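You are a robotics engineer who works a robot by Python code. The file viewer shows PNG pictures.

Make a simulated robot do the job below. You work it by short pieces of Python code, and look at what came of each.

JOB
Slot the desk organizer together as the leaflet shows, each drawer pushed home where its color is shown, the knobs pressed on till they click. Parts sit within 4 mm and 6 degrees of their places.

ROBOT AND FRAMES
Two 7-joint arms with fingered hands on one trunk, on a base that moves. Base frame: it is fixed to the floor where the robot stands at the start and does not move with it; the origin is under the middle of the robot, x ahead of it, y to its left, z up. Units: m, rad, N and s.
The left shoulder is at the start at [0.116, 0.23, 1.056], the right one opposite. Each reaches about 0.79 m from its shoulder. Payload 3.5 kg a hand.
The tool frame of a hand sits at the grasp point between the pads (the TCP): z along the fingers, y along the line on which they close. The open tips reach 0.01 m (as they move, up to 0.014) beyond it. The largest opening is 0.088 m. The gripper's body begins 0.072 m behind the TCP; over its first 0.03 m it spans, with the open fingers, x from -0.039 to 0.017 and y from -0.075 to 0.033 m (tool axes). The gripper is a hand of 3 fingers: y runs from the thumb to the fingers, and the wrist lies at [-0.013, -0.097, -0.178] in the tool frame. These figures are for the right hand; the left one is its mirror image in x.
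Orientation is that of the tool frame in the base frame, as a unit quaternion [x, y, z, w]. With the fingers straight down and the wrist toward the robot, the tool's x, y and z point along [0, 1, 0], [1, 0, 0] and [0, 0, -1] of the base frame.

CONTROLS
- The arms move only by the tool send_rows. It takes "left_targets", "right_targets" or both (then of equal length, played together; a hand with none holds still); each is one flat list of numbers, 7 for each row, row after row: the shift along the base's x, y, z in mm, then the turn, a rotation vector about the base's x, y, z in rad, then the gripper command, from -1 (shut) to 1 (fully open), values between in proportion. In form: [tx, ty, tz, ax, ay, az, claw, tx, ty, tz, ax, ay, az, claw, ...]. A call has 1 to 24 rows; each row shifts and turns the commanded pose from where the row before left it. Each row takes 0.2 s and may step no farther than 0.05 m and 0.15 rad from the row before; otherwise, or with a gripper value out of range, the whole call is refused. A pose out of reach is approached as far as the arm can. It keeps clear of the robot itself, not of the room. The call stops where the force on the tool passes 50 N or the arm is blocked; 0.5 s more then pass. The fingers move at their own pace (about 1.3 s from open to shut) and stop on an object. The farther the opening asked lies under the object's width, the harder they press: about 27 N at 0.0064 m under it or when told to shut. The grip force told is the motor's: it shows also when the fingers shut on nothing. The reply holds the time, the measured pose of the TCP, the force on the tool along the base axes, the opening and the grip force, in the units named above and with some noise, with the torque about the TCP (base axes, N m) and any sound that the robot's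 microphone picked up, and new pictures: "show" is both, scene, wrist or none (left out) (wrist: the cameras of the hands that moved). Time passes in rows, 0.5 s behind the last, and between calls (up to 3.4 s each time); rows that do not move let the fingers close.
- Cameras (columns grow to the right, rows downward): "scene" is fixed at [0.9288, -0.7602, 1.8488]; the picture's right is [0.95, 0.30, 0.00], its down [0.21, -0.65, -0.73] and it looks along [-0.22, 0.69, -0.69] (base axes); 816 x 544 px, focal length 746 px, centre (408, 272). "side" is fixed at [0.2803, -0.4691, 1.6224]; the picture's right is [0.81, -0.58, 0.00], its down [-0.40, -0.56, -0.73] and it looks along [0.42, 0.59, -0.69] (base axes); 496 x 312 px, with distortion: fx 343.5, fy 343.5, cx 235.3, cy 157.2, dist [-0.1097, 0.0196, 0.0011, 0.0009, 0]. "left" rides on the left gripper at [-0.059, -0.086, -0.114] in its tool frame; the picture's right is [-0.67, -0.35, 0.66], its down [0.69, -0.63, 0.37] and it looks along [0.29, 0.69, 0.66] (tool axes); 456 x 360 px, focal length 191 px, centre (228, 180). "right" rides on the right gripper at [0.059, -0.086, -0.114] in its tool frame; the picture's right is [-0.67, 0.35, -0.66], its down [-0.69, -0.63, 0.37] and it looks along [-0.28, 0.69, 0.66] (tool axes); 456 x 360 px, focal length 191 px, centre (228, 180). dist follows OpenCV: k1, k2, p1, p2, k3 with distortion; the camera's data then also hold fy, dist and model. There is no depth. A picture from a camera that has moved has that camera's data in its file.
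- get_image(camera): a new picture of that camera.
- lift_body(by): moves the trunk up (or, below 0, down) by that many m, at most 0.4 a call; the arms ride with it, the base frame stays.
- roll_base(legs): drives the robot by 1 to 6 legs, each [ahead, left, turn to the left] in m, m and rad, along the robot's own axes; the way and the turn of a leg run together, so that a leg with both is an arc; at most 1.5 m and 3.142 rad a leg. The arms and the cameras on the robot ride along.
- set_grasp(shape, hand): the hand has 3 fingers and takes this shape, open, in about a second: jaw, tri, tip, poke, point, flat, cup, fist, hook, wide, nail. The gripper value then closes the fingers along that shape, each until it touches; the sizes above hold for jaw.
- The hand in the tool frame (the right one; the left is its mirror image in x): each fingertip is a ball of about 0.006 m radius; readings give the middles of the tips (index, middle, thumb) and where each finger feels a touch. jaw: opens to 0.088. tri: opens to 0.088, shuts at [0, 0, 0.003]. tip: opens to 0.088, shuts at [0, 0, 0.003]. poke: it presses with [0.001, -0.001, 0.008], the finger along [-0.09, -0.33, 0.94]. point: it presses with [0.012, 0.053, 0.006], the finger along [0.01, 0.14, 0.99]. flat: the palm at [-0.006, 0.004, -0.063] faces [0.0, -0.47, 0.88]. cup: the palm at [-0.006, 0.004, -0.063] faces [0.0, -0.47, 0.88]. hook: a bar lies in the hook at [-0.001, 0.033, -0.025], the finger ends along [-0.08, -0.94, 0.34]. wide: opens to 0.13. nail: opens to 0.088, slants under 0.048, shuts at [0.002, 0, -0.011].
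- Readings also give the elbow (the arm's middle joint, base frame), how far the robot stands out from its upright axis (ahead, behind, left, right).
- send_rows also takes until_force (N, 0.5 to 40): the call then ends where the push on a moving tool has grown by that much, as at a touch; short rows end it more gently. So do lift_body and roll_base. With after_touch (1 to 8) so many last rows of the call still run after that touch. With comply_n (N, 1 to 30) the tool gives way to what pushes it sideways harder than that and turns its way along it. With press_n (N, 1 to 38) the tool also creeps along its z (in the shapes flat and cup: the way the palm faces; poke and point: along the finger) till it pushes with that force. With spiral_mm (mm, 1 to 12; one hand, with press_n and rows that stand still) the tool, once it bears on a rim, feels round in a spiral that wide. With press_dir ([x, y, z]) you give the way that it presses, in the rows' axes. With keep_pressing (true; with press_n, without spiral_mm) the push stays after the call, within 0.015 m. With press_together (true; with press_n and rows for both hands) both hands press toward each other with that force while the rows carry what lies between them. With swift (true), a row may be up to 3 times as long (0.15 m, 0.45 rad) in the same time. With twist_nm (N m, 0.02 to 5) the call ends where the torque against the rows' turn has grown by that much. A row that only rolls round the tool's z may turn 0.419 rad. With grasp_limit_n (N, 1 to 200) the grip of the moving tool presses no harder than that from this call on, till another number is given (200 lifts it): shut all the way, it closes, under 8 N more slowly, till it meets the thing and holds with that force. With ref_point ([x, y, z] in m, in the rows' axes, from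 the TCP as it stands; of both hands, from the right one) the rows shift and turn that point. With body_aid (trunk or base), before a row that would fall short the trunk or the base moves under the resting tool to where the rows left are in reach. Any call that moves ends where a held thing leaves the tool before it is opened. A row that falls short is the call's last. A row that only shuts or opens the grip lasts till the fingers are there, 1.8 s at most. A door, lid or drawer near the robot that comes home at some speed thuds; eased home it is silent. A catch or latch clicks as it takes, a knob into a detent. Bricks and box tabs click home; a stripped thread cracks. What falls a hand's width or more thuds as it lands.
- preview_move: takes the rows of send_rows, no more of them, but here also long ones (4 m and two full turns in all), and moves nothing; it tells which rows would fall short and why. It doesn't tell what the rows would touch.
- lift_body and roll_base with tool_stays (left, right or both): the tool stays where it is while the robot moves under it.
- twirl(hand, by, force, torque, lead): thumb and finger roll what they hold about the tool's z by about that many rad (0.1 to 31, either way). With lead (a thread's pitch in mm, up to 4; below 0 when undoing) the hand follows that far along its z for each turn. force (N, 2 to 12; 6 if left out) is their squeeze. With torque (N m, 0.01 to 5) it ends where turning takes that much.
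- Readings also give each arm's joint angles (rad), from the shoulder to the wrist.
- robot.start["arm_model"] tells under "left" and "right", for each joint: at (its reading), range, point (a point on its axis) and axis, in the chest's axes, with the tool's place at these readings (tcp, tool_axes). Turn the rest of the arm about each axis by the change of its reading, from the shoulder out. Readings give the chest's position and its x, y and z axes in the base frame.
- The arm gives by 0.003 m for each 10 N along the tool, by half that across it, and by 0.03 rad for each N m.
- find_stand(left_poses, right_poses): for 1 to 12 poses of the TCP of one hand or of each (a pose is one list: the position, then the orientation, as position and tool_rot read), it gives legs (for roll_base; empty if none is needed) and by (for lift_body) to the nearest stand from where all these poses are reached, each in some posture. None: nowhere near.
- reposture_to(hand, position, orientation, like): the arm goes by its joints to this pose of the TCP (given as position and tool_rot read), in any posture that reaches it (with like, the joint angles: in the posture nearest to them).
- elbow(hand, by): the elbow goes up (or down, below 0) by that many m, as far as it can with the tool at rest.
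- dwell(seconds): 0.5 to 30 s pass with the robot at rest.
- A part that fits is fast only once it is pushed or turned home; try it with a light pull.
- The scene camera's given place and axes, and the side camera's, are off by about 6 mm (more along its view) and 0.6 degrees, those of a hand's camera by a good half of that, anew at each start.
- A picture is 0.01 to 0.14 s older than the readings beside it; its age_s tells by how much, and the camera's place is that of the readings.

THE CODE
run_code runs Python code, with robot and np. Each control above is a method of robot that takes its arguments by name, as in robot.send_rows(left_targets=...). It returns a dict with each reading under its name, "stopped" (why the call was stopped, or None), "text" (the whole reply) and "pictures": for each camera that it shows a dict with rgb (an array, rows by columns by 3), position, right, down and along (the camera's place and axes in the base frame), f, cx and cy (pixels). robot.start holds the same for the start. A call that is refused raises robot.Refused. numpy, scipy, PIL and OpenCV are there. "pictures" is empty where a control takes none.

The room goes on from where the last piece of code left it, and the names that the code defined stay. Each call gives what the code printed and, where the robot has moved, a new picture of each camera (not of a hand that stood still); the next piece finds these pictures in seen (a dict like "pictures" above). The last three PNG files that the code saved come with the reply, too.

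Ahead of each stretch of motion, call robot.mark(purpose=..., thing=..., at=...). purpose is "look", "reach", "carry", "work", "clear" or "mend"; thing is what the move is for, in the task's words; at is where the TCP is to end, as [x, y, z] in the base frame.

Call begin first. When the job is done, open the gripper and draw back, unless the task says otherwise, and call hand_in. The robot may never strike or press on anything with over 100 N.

Request:
begin()

```text
The code runs in /workdir/runs/start0.
time_s: 0.0
left_position: [0.4042, 0.4211, 1.0944]
left_tool_rot: [0.707, 0.707, -0.001, -0.002]
left_ft_force: [0.2, -1.2, -0.2]
left_ft_torque: [-0.01, 0.02, 0.02]
left_grip_width: 0.0877
left_gripper_force: 0.0
left_shape: jaw
left_fingertips: [[-0.0051, 0.0492, 0.0017], [0.0086, 0.0501, 0.0027], [-0.0005, -0.0501, 0.0011]]
left_joint angles: [2.382, 0.204, 1.412, 2.059, -0.595, -2.499, -0.738]
left_elbow: [0.3712, 0.1637, 1.2005]
right_position: [0.4014, -0.0483, 1.0732]
right_tool_rot: [0.708, 0.707, 0.0, 0.0]
right_ft_force: [0.4, -0.7, 0.9]
right_ft_torque: [0.02, -0.01, 0.01]
right_grip_width: 0.0874
right_gripper_force: 0.0
right_shape: jaw
right_fingertips: [[0.005, 0.0494, 0.0014], [-0.0087, 0.0498, 0.0022], [0.0002, -0.0497, 0.001]]
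right_joint angles: [2.468, 1.044, -1.285, 2.199, -2.091, 1.979, -2.084]
right_elbow: [0.321, -0.3494, 1.2474]
trunk travel left (down, up): [-0.125, 0.33]
robot x, y, heading: [0.0023, -0.002, -0.001]
stands out: [0.468, 0.238, 0.492, 0.406]
chest position: [0.0596, -0.0001, 1.0381]
chest axes: [[0.9585, -0.0001, -0.2852], [0.0, 1.0, -0.0002], [0.2852, 0.0002, 0.9585]]
at 0 s; pictures: scene, right, left, side
```

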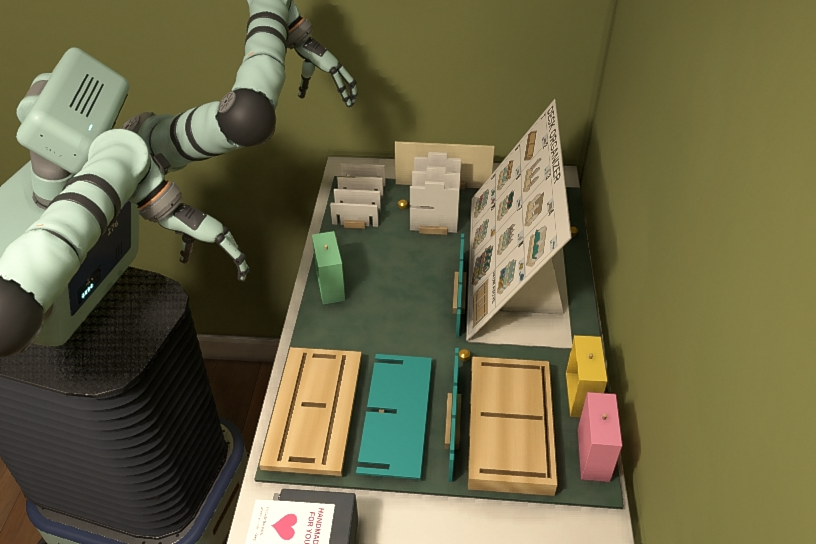

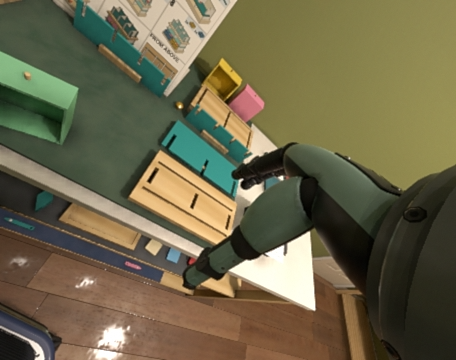

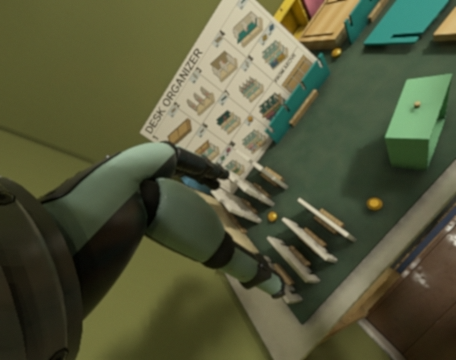

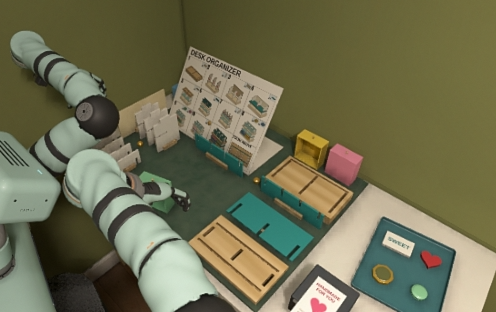

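```python
from PIL import Image
import cv2, os
print(robot.start.keys())
print(os.getcwd(), os.listdir('.'))
P=robot.start['pictures']
for k,v in P.items():
    print(k,{a:(b if a!='rgb' else b.shape) for a,b in v.items()})
def crop(img,box,s,name):
    im=Image.fromarray(img).crop(box)
    im=im.resize((int(im.width*s),int(im.height*s)),Image.LANCZOS)
    im.save(name)
crop(P['scene']['rgb'],(440,80,640,360),4,'a.png')
crop(P['side']['rgb'],(150,35,300,185),7,'b.png')
crop(P['left']['rgb'],(130,0,340,210),5,'c.png')
print(robot.start['arm_model'])
```

```text
dict_keys(['stopped', 'text', 'time_s', 'left_position', 'left_tool_rot', 'left_ft_force', 'left_ft_torque', 'left_grip_width', 'left_gripper_force', 'left_shape', 'left_fingertips', 'left_joint angles', 'left_elbow', 'right_position', 'right_tool_rot', 'right_ft_force', 'right_ft_torque', 'right_grip_width', 'right_gripper_force', 'right_shape', 'right_fingertips', 'right_joint angles', 'right_elbow', 'trunk travel left (down, up)', 'robot x, y, heading', 'stands out', 'chest position', 'chest axes', 'pictures', 'arm_model'])
/workdir/runs/start0 ['now.json', '.link', '.new', '.mark', '.shown', 'printed.txt', 'pics']
scene {'position': array([ 0.9288, -0.7602,  1.8488]), 'right': array([0.9533, 0.3019, 0.    ]), 'down': array([ 0.2072, -0.6542, -0.7274]), 'along': array([-0.2196,  0.6934, -0.6862]), 'f': 745.6, 'cx': 408.0, 'cy': 272.0, 'age_s': 0.03, 'rgb': (544, 816, 3)}
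right {'position': array([0.3158, 0.0116, 1.1867]), 'right': array([ 0.3521, -0.6685,  0.655 ]), 'down': array([-0.6304, -0.6867, -0.3621]), 'along': array([ 0.6919, -0.2854, -0.6632]), 'f': 190.8, 'cx': 228.0, 'cy': 180.0, 'age_s': 0.039, 'rgb': (360, 456, 3)}
left {'position': array([0.3179, 0.3631, 1.2094]), 'right': array([-0.3492, -0.6712, -0.6539]), 'down': array([-0.6308,  0.6844, -0.3655]), 'along': array([ 0.6929,  0.2849, -0.6624]), 'f': 190.8, 'cx': 228.0, 'cy': 180.0, 'age_s': 0.041, 'rgb': (360, 456, 3)}
side {'position': array([ 0.2803, -0.4691,  1.6224]), 'right': array([ 0.8127, -0.5826,  0.    ]), 'down': array([-0.3997, -0.5575, -0.7277]), 'along': array([ 0.424 ,  0.5914, -0.6859]), 'f': 343.5, 'cx': 235.3, 'cy': 157.2, 'fy': 343.5, 'dist': array([-0.1097,  0.0196,  0.0011,  0.0009,  0.    ]), 'model': 'radial', 'age_s': 0.029, 'rgb': (312, 496, 3)}
{'left': {'at': [2.38185, 0.20455, 1.41249, 2.05914, -0.59463, -2.49949, -0.73758], 'range': [[-1.15192, 2.96706], [-0.40143, 2.56563], [-2.56563, 2.56563], [0.03491, 2.51327], [-2.86234, 2.86234], [-2.86234, 2.86234], [-3.00197, 3.00197]], 'point': [[0.0356, 0.1728, 0.0004], [0.0492, 0.23, 0.0333], [0.1109, 0.2025, 0.0932], [0.2534, 0.1639, 0.2465], [0.2367, 0.2529, 0.2782], [0.1656, 0.4329, 0.2966], [0.2099, 0.4329, 0.264]], 'axis': [[0.0012, -0.9553, -0.2957], [-0.7276, -0.2037, 0.6551], [-0.683, 0.3044, -0.6639], [-0.7286, -0.3479, 0.59], [0.3658, -0.9259, -0.0943], [-0.0587, -0.6413, 0.765], [-0.8063, -0.0004, 0.5916]], 'slides': [False, False, False, False, False, False, False], 'tcp': [0.3095, 0.4203, 0.1542], 'tool_axes': [[-0.0001, 1.0, 0.0006], [0.9577, -0.0001, 0.2879], [0.2879, 0.0006, -0.9577]]}, 'right': {'at': [2.46807, 1.04371, -1.28456, 2.19946, -2.09056, 1.9799, -2.08445], 'range': [[-1.15192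, 2.96706], [-0.40143, 2.56563], [-2.56563, 2.56563], [0.03491, 2.51327], [-2.86234, 2.86234], [-2.86234, 2.86234], [-3.00197, 3.00197]], 'point': [[0.0357, -0.1733, 0.0003], [0.0479, -0.2302, 0.0342], [0.0891, -0.2733, 0.1021], [0.1906, -0.3485, 0.2733], [0.1933, -0.2542, 0.291], [0.1699, -0.0619, 0.2752], [0.2142, -0.0619, 0.2426]], 'axis': [[-0.0011, -0.9554, 0.2953], [0.784, -0.1841, -0.5928], [0.4561, -0.477, 0.7513], [-0.871, -0.066, 0.4869], [-0.1205, 0.9894, -0.0815], [-0.0437, 0.4258, -0.9038], [0.8059, 0.0008, -0.592]], 'slides': [False, False, False, False, False, False, False], 'tcp': [0.3138, -0.0491, 0.1327], 'tool_axes': [[-0.0007, 1.0, 0.0003], [0.9578, 0.0006, 0.2874], [0.2874, 0.0005, -0.9578]]}}
at 0 s; pictures: a.png, b.png, c.png
```

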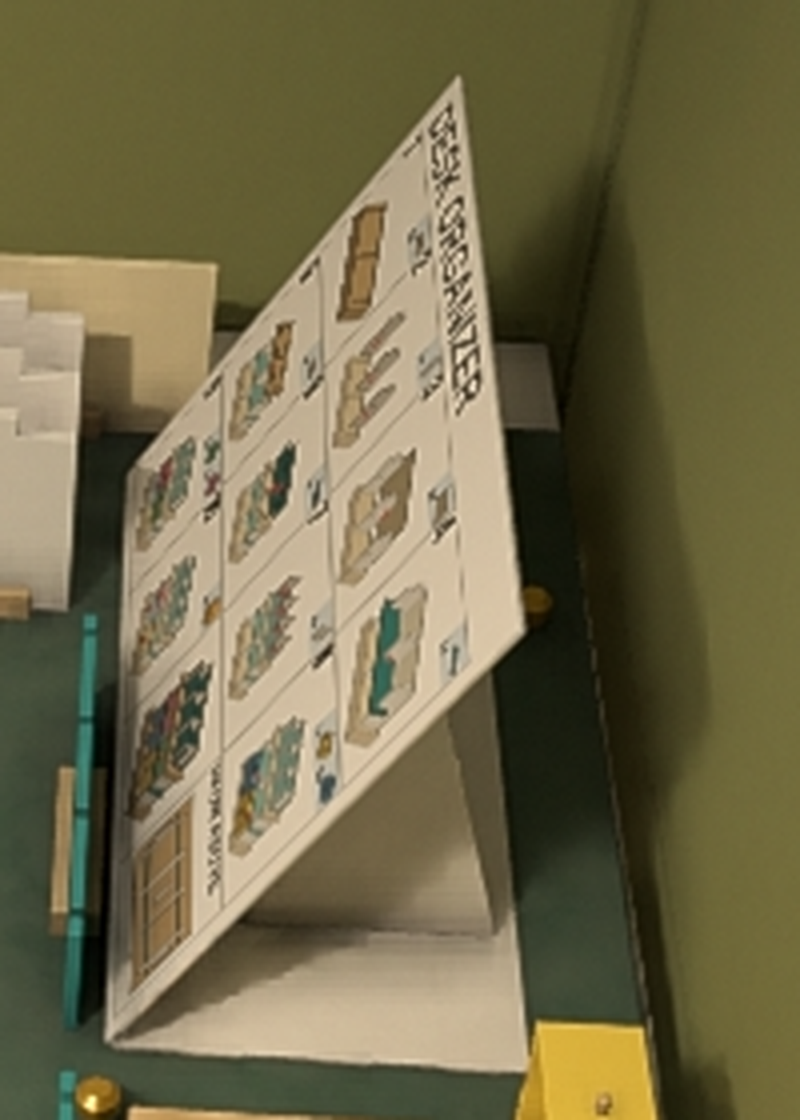

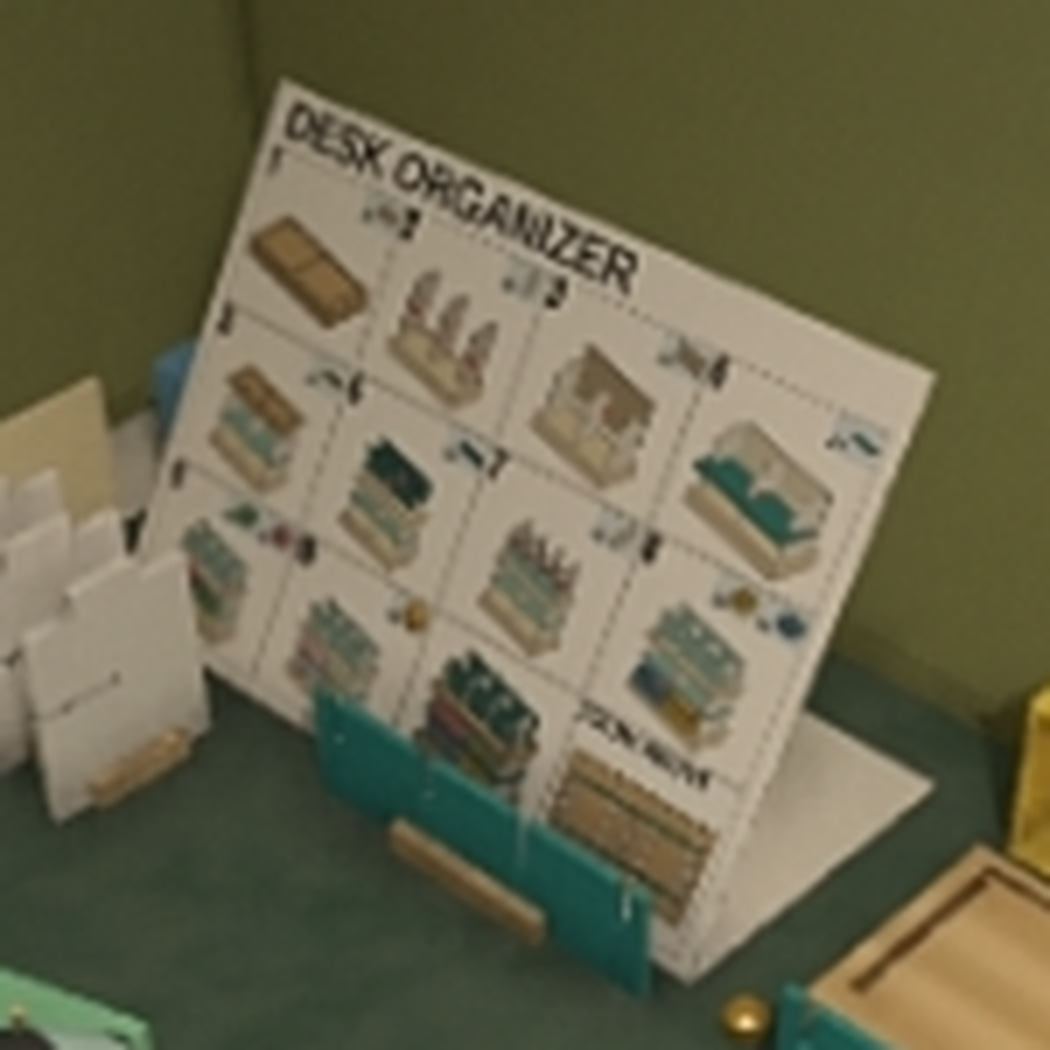

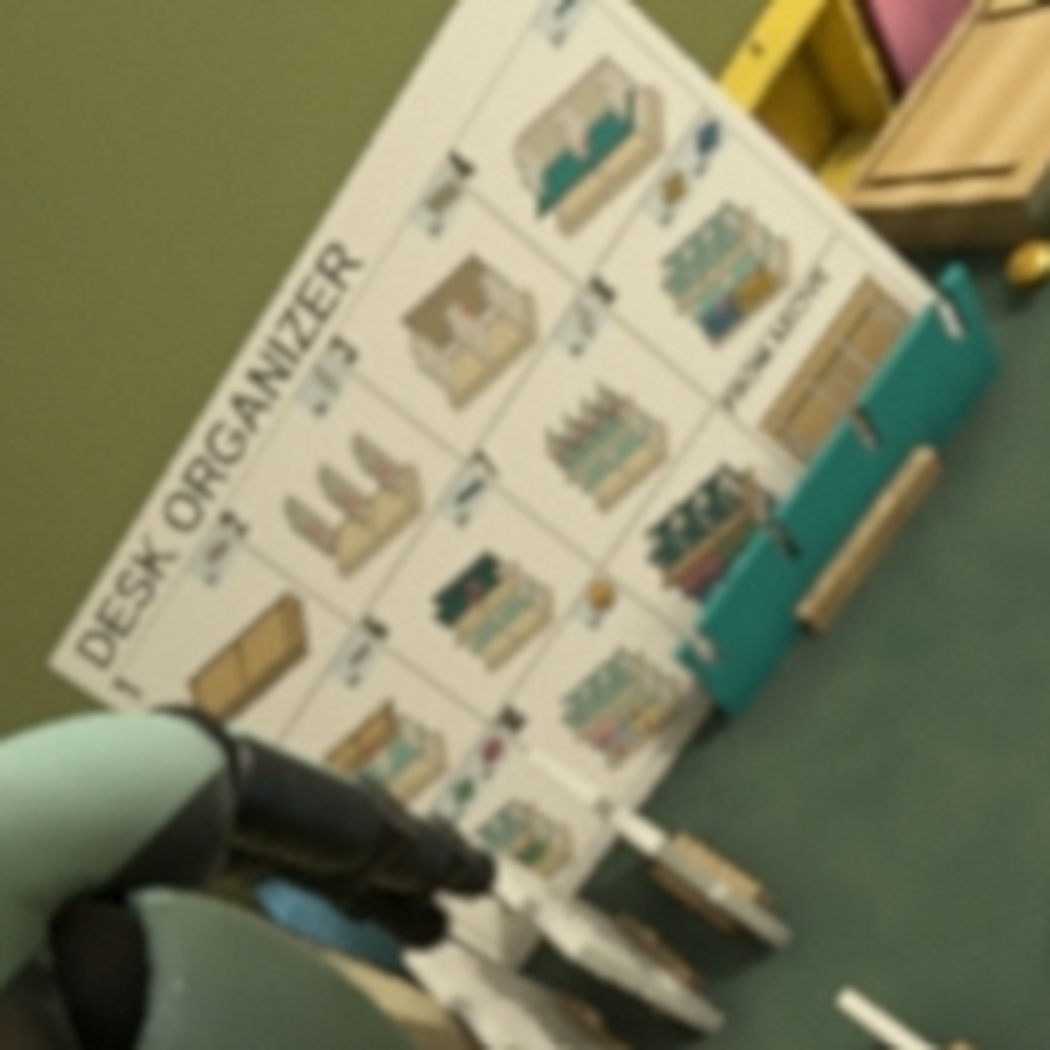

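```python
def avg(cam,n=8):
    ims=[]
    for i in range(n):
        r=robot.get_image(camera=cam)
        p=r['pictures'][cam]
        ims.append(p['rgb'].astype(np.float32))
    q=dict(p); q['rgb']=np.clip(np.mean(ims,0),0,255).astype(np.uint8)
    return q
S=avg('scene'); SD=avg('side'); L0=avg('left'); R0=avg('right')
crop(S['rgb'],(300,130,520,320),5,'a.png')
crop(S['rgb'],(250,320,640,520),3.5,'b.png')
crop(SD['rgb'],(90,70,380,312),4,'c.png')
r=robot.get_image(camera='scene'); print(r['text'])
```

```text
taken
at 0 s; pictures: a.png, b.png, c.png
```

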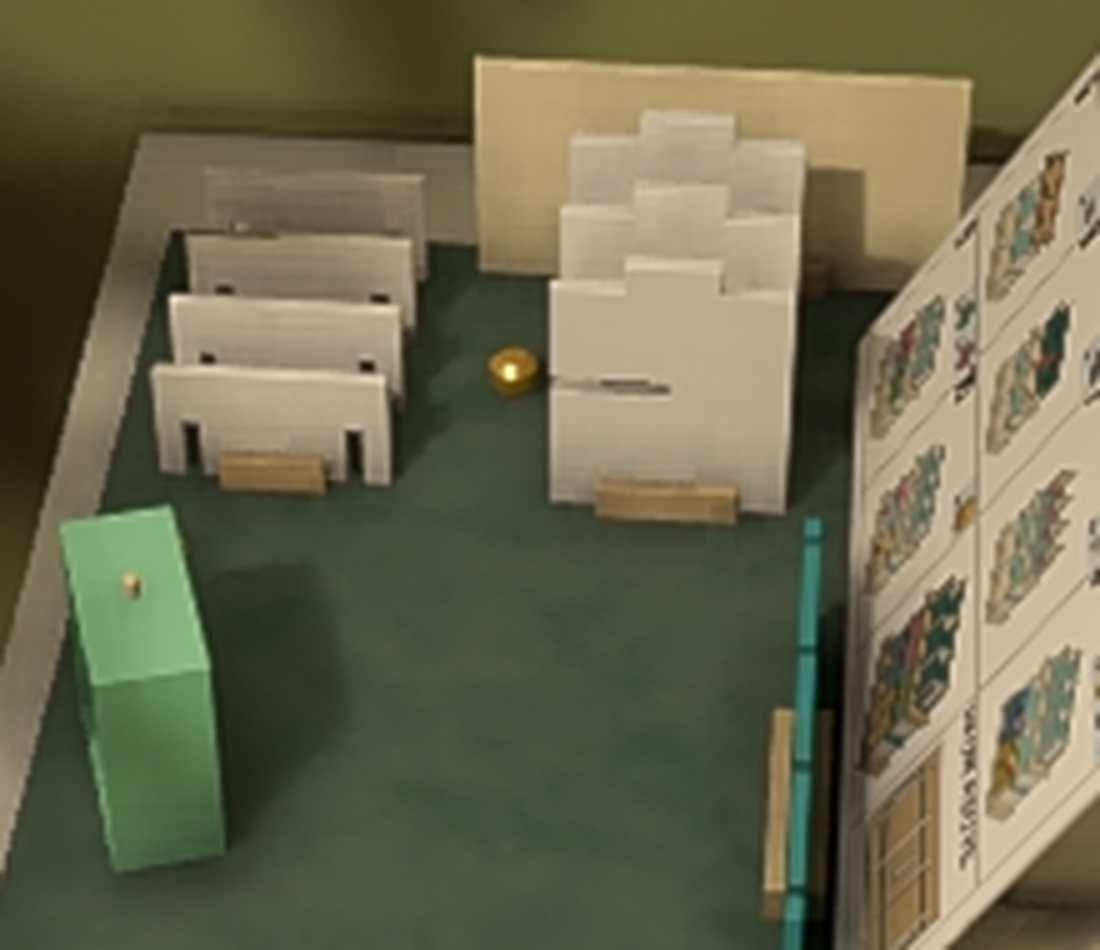

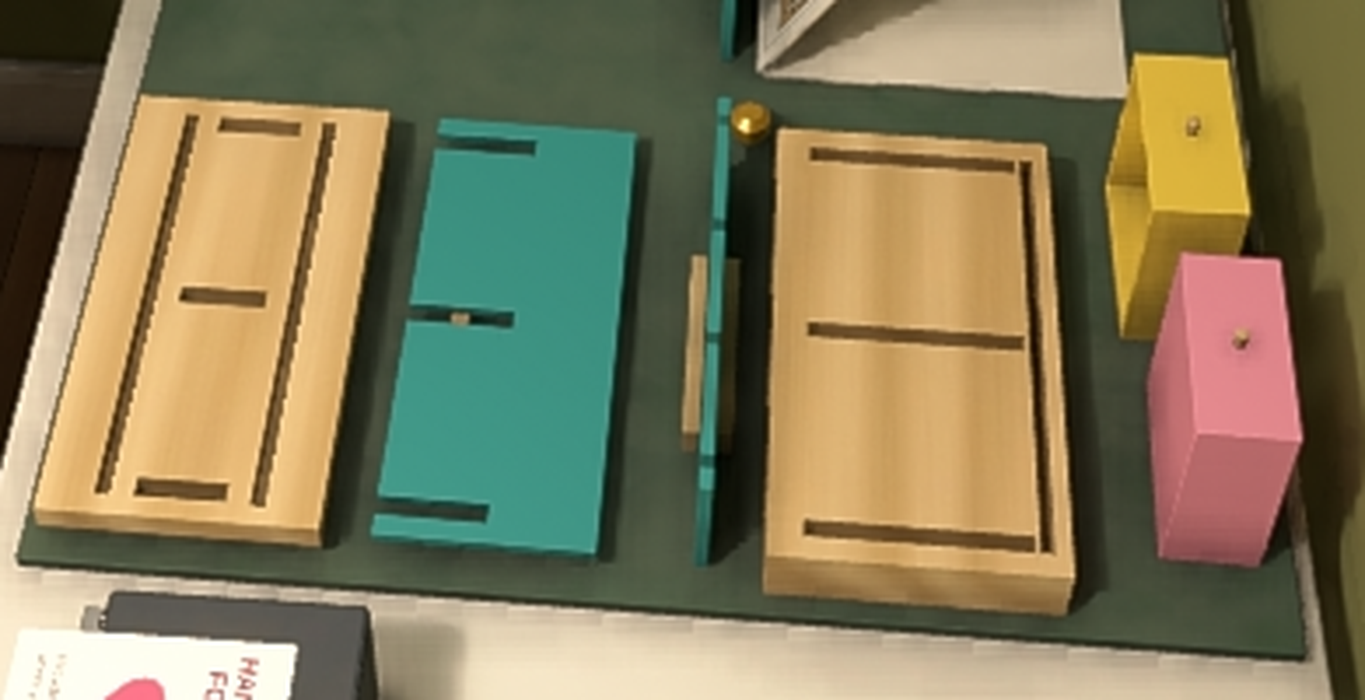

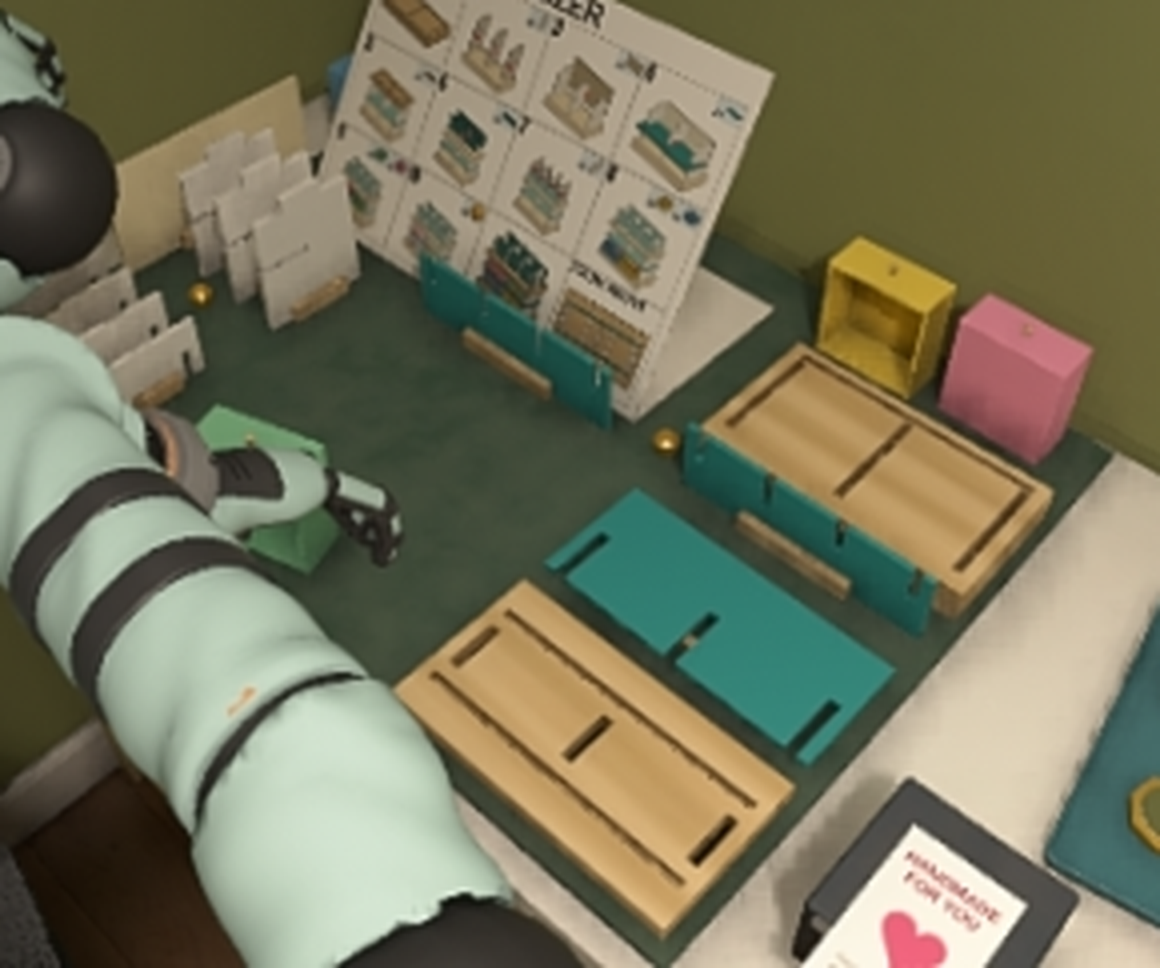

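```python
from scipy.spatial.transform import Rotation as Rot
from scipy.optimize import least_squares
np.set_printoptions(precision=4,suppress=True,linewidth=150)
def camR(c): return np.array([c['right'],c['down'],c['along']],float)
def proj(c,X):
    X=np.atleast_2d(np.array(X,float)); q=(X-np.array(c['position']))@camR(c).T
    x=q[:,0]/q[:,2]; y=q[:,1]/q[:,2]
    if 'dist' in c:
        k1,k2,p1,p2,k3=c['dist']; r2=x*x+y*y; g=1+k1*r2+k2*r2**2+k3*r2**3
        x,y=x*g+2*p1*x*y+p2*(r2+2*x*x), y*g+p1*(r2+2*y*y)+2*p2*x*y
    return np.c_[c['cx']+c['f']*x, c['cy']+c.get('fy',c['f'])*y]
def ray(c,uv):
    x=(uv[0]-c['cx'])/c['f']; y=(uv[1]-c['cy'])/c.get('fy',c['f'])
    if 'dist' in c:
        x,y=cv2.undistortPoints(np.array([[[x,y]]],float),np.eye(3),np.array(c['dist'],float))[0,0]
    d=camR(c).T@np.array([x,y,1.]); return d/np.linalg.norm(d)
def onplane(c,uv,val,ax=2):
    d=ray(c,uv); o=np.array(c['position']); return o+d*(val-o[ax])/d[ax]
def tri(obs):
    A=np.zeros((3,3)); b=np.zeros(3)
    for c,uv in obs:
        d=ray(c,uv); M=np.eye(3)-np.outer(d,d); A+=M; b+=M@np.array(c['position'])
    X=np.linalg.solve(A,b)
    return X,[np.round(proj(c,X)[0]-np.array(uv),1) for c,uv in obs]
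def cs(u,v,box,s): return (box[0]+u/s, box[1]+v/s)   # continuous coords (pixel edges at integers)
a=lambda u,v:cs(u,v,(300,130),5); b=lambda u,v:cs(u,v,(250,320),3.5); c=lambda u,v:cs(u,v,(90,70),4)
pairs={'top FL(+y,-x)':(b(141,96),c(394,689)),'top +y+x':(b(389,111),c(526,580)),'top -y+x':(b(322,527),c(795,790)),'top -y-x':(b(35,510),c(662,922)),
'base +y-x':(b(779,128),c(701,427)),'base +y+x':(b(1047,144),c(802,344)),'base -y+x':(b(1076,575),c(1053,493)),
'shelf +y+x':(b(637,132),c(637,488)),'shelf -y+x':(b(598,543),c(896,671)),
'knob1':(b(750,121),c(666,441)),'knob2':(a(513,370),c(201,293)),'ypeg':(b(1193,122),c(893,268)),'ppeg':(b(1241,335),c(1028,327)),
'back top+x':(a(971,80),c(296,75)),'mat -y+x':(b(1305,657),c(1113,455)),'mat -y-x':(b(17,562),c(665,968)),
'leaf br':(b(760,73),c(636,422)),'leaf tr':(cs(527,630,(440,80),4),c(774,73)),'leaf tl':(cs(459,75,(440,80),4),cs(283,78,(150,35),7)),
'up1 bl':(a(551,500),c(273,331)),'up1 tl':(a(551,282),c(253,230))}
for k,(p,q) in pairs.items():
    X,e=tri([(S,p),(SD,q)]); print(k,X,e)
```

```text
top FL(+y,-x) [0.4693 0.0039 0.8491] [array([ 0.3, -0.6]), array([0.2, 0.5])]
top +y+x [0.5912 0.0316 0.8467] [array([-0.2,  0.5]), array([-0.1, -0.3])]
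top -y+x [ 0.6417 -0.195   0.8345] [array([-0.8,  1.3]), array([-0.3, -0.9])]
top -y-x [ 0.5183 -0.2199  0.8358] [array([ 1.3, -2. ]), array([0.5, 1.5])]
base +y-x [0.7815 0.0727 0.8525] [array([-0.6,  1.5]), array([-0.3, -0.8])]
base +y+x [0.9098 0.0992 0.8532] [array([-1. ,  2.7]), array([-0.5, -1.4])]
base -y+x [ 0.9619 -0.1272  0.8432] [array([-1.4,  3.2]), array([-0.6, -1.6])]
shelf +y+x [0.7118 0.0619 0.8373] [array([-0.5,  1.2]), array([-0.2, -0.7])]
shelf -y+x [ 0.7594 -0.1659  0.8312] [array([-1.2,  2.4]), array([-0.5, -1.4])]
knob1 [0.7632 0.0914 0.8311] [array([-0.4,  1.2]), array([-0.2, -0.7])]
knob2 [0.5327 0.4508 0.8474] [array([-0.1,  0.6]), array([-0.1, -0.4])]
ypeg [0.973  0.0718 0.9229] [array([-1. ,  2.9]), array([-0.5, -1.5])]
ppeg [ 1.0084 -0.0396  0.9218] [array([-0.9,  2.5]), array([-0.5, -1.2])]
back top+x [0.6994 0.5702 0.9495] [array([-0.4,  2.3]), array([-0.5, -1.3])]
mat -y+x [ 1.0644 -0.1147  0.8083] [array([-1.3,  3.2]), array([-0.6, -1.5])]
mat -y-x [ 0.5111 -0.2333  0.8083] [array([ 0.9, -1.2]), array([0.3, 1. ])]
leaf br [0.7595 0.1259 0.8273] [array([-0.7,  1.8]), array([-0.4, -1. ])]
leaf tr [0.9055 0.161  1.0822] [array([-0.7,  2.7]), array([-0.5, -1.4])]
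leaf tl [0.813  0.5485 1.0944] [array([-0.4,  2.9]), array([-0.6, -1.5])]
up1 bl [0.5689 0.3895 0.8307] [array([-0.3,  1.2]), array([-0.3, -0.7])]
up1 tl [0.5687 0.3885 0.9437] [array([-0.4,  2.1]), array([-0.5, -1.2])]
at 0 s; pictures: none, as the robot has not moved
```

```python
def rect(img,quad,W,H):
    M=cv2.getPerspectiveTransform(np.float32([[0,0],[W,0],[W,H],[0,H]]),np.float32(quad)-0.5)
    return cv2.warpPerspective(img,M,(W,H),flags=cv2.INTER_LANCZOS4|cv2.WARP_INVERSE_MAP)
tl=np.array([0.813,0.5485,1.0944]); tr=np.array([0.9055,0.161,1.0822]); br=np.array([0.7595,0.1259,0.8273]); bl=tl+br-tr
print(np.linalg.norm(tl-tr),np.linalg.norm(tr-br))
for nm,cam in (('a',S),('b',L0),('c',R0)):
    q=proj(cam,[tl,tr,br,bl]); print(q)
    Image.fromarray(rect(cam['rgb'],q,1400,1040)).save(nm+'.png')
```

```text
0.3985741336313735 0.29584120740694664
[[554.3413 101.6593]
 [571.0866 240.2289]
 [466.499  342.7113]
 [469.5978 202.0279]]
[[138.2162 122.0432]
 [233.9971 -23.4034]
 [326.9335  63.0597]
 [234.876  186.4298]]
[[  43.0186 -311.1705]
 [ 245.2558  -11.5995]
 [ 170.1009   95.133 ]
 [ -25.9099  -74.5167]]
at 0 s; pictures: a.png, b.png, c.png
```

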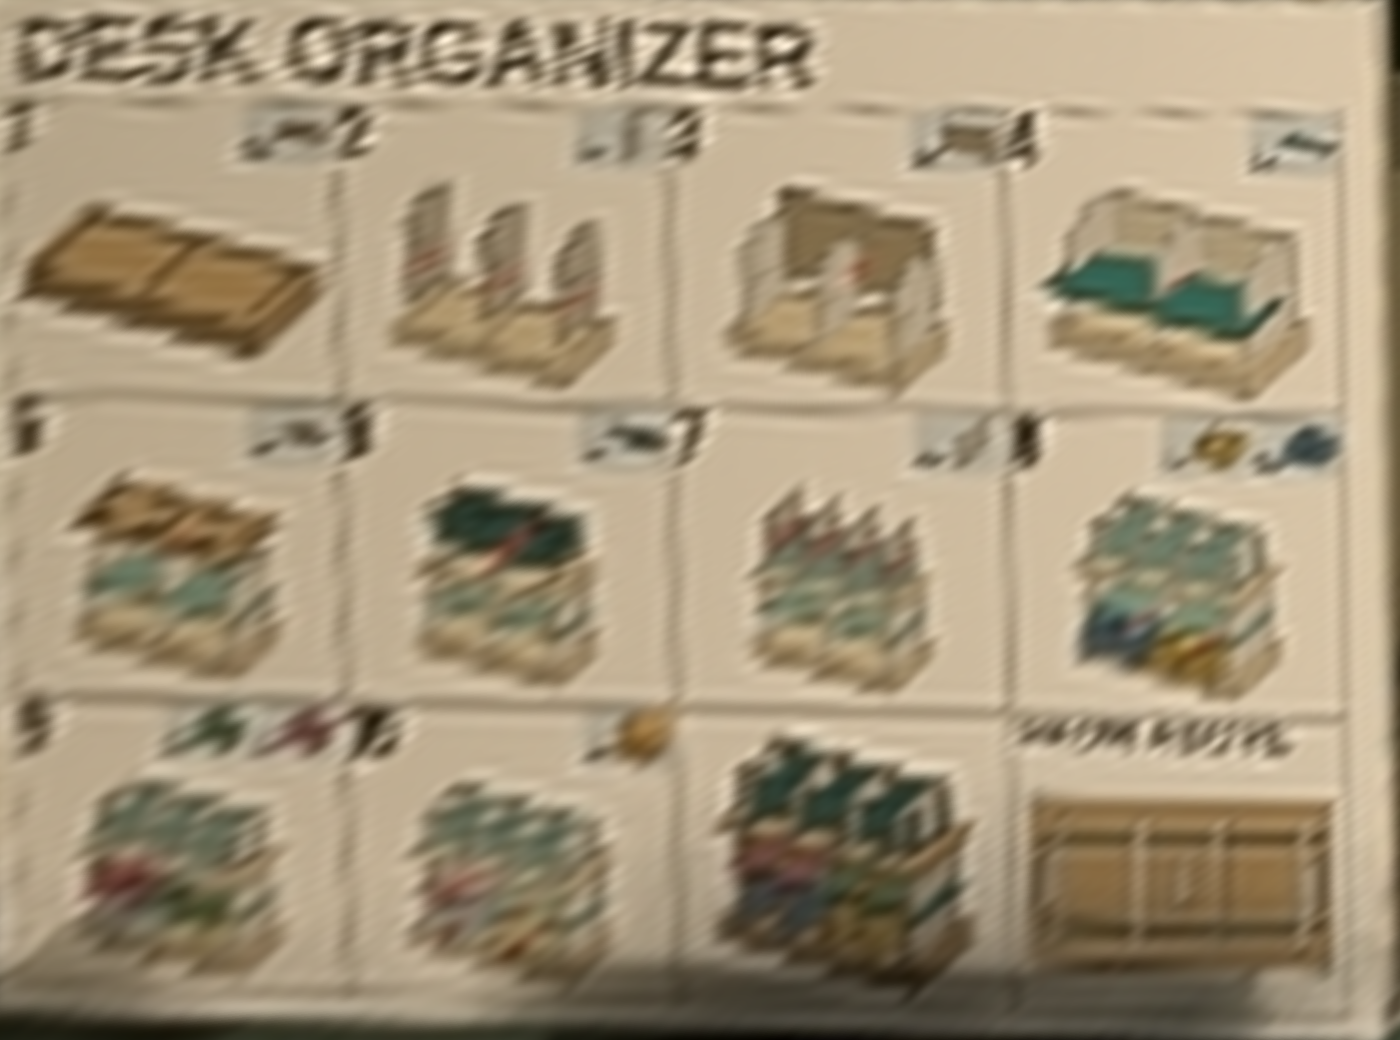

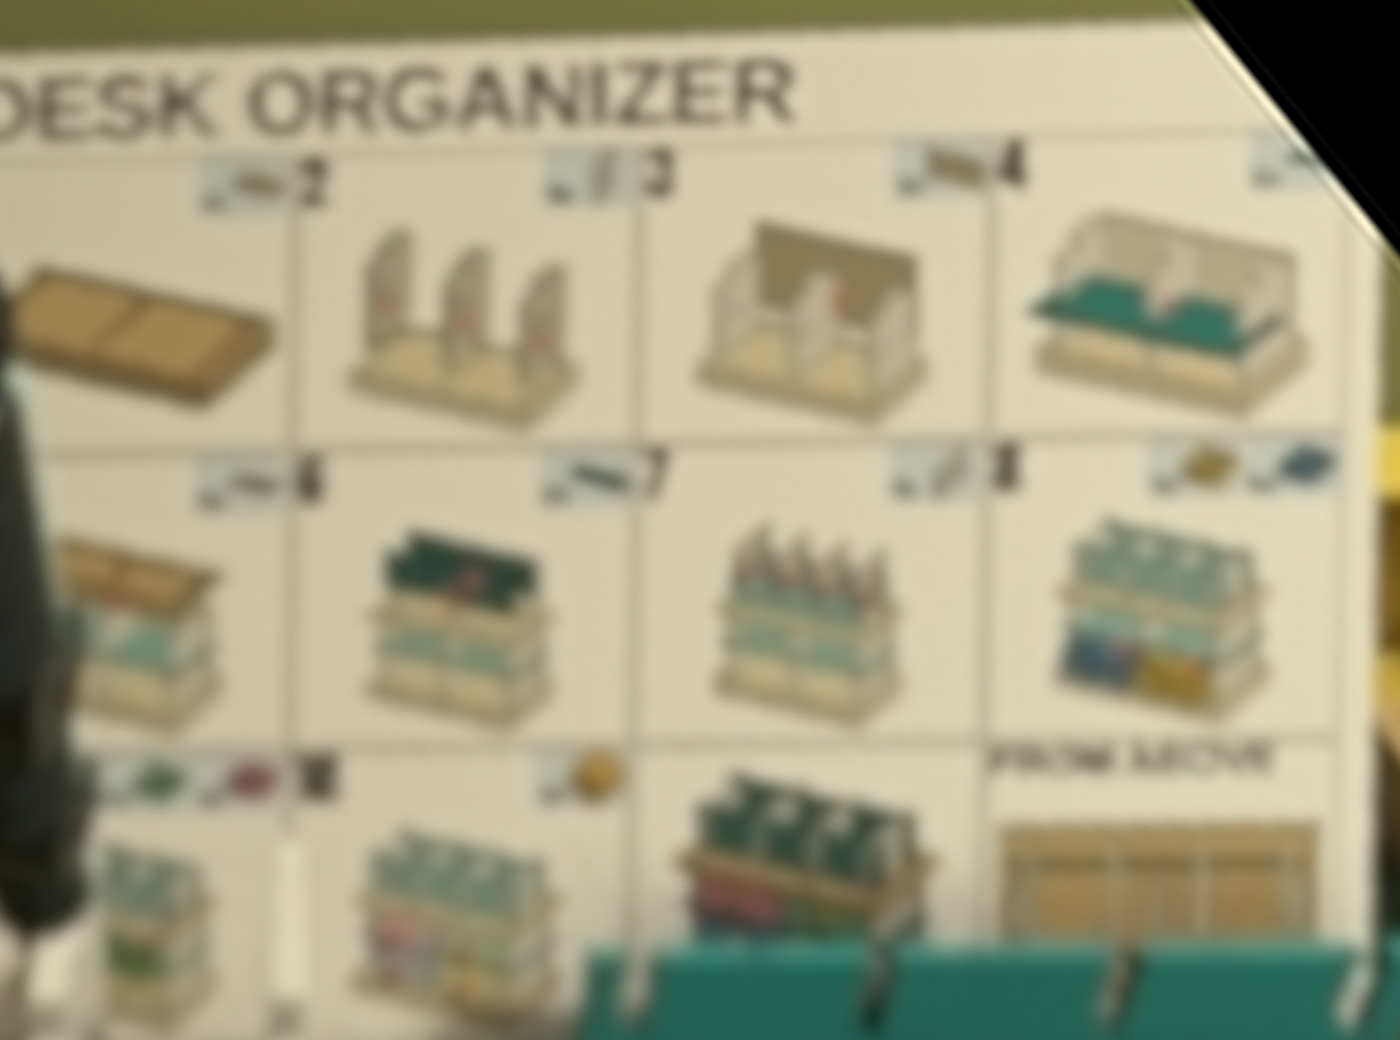

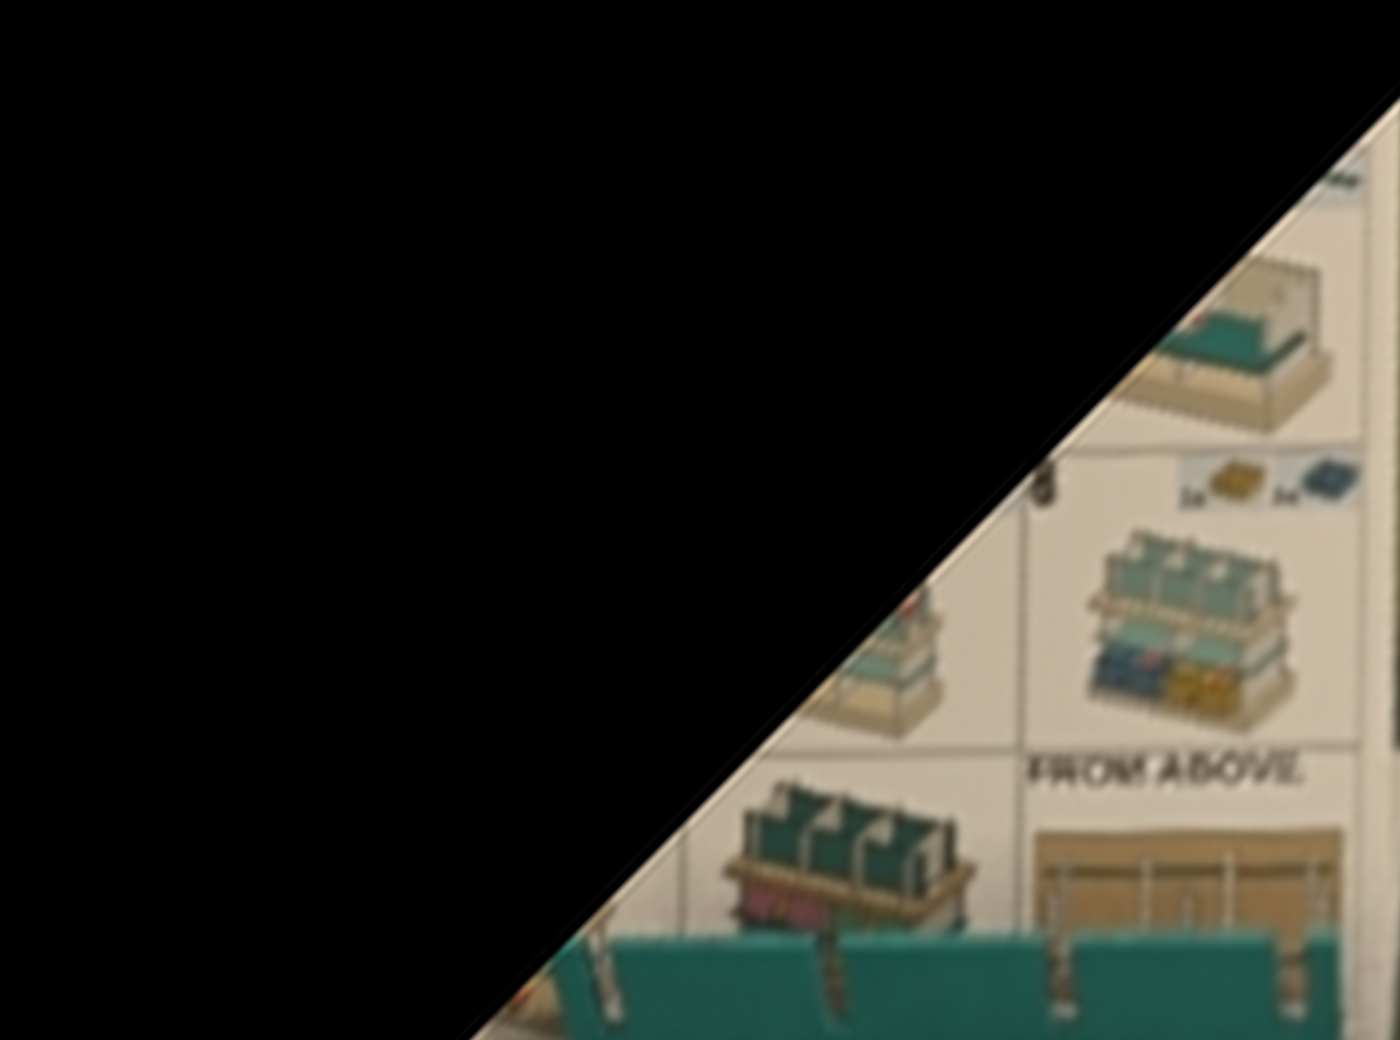

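```python
import time
print(os.cpu_count())
crop(L0['rgb'],(170,0,456,340),4,'a.png')
crop(R0['rgb'],(0,0,300,290),4,'b.png')
crop(S['rgb'],(440,140,640,420),4,'c.png')
```

```text
2
at 0 s; pictures: a.png, b.png, c.png
```

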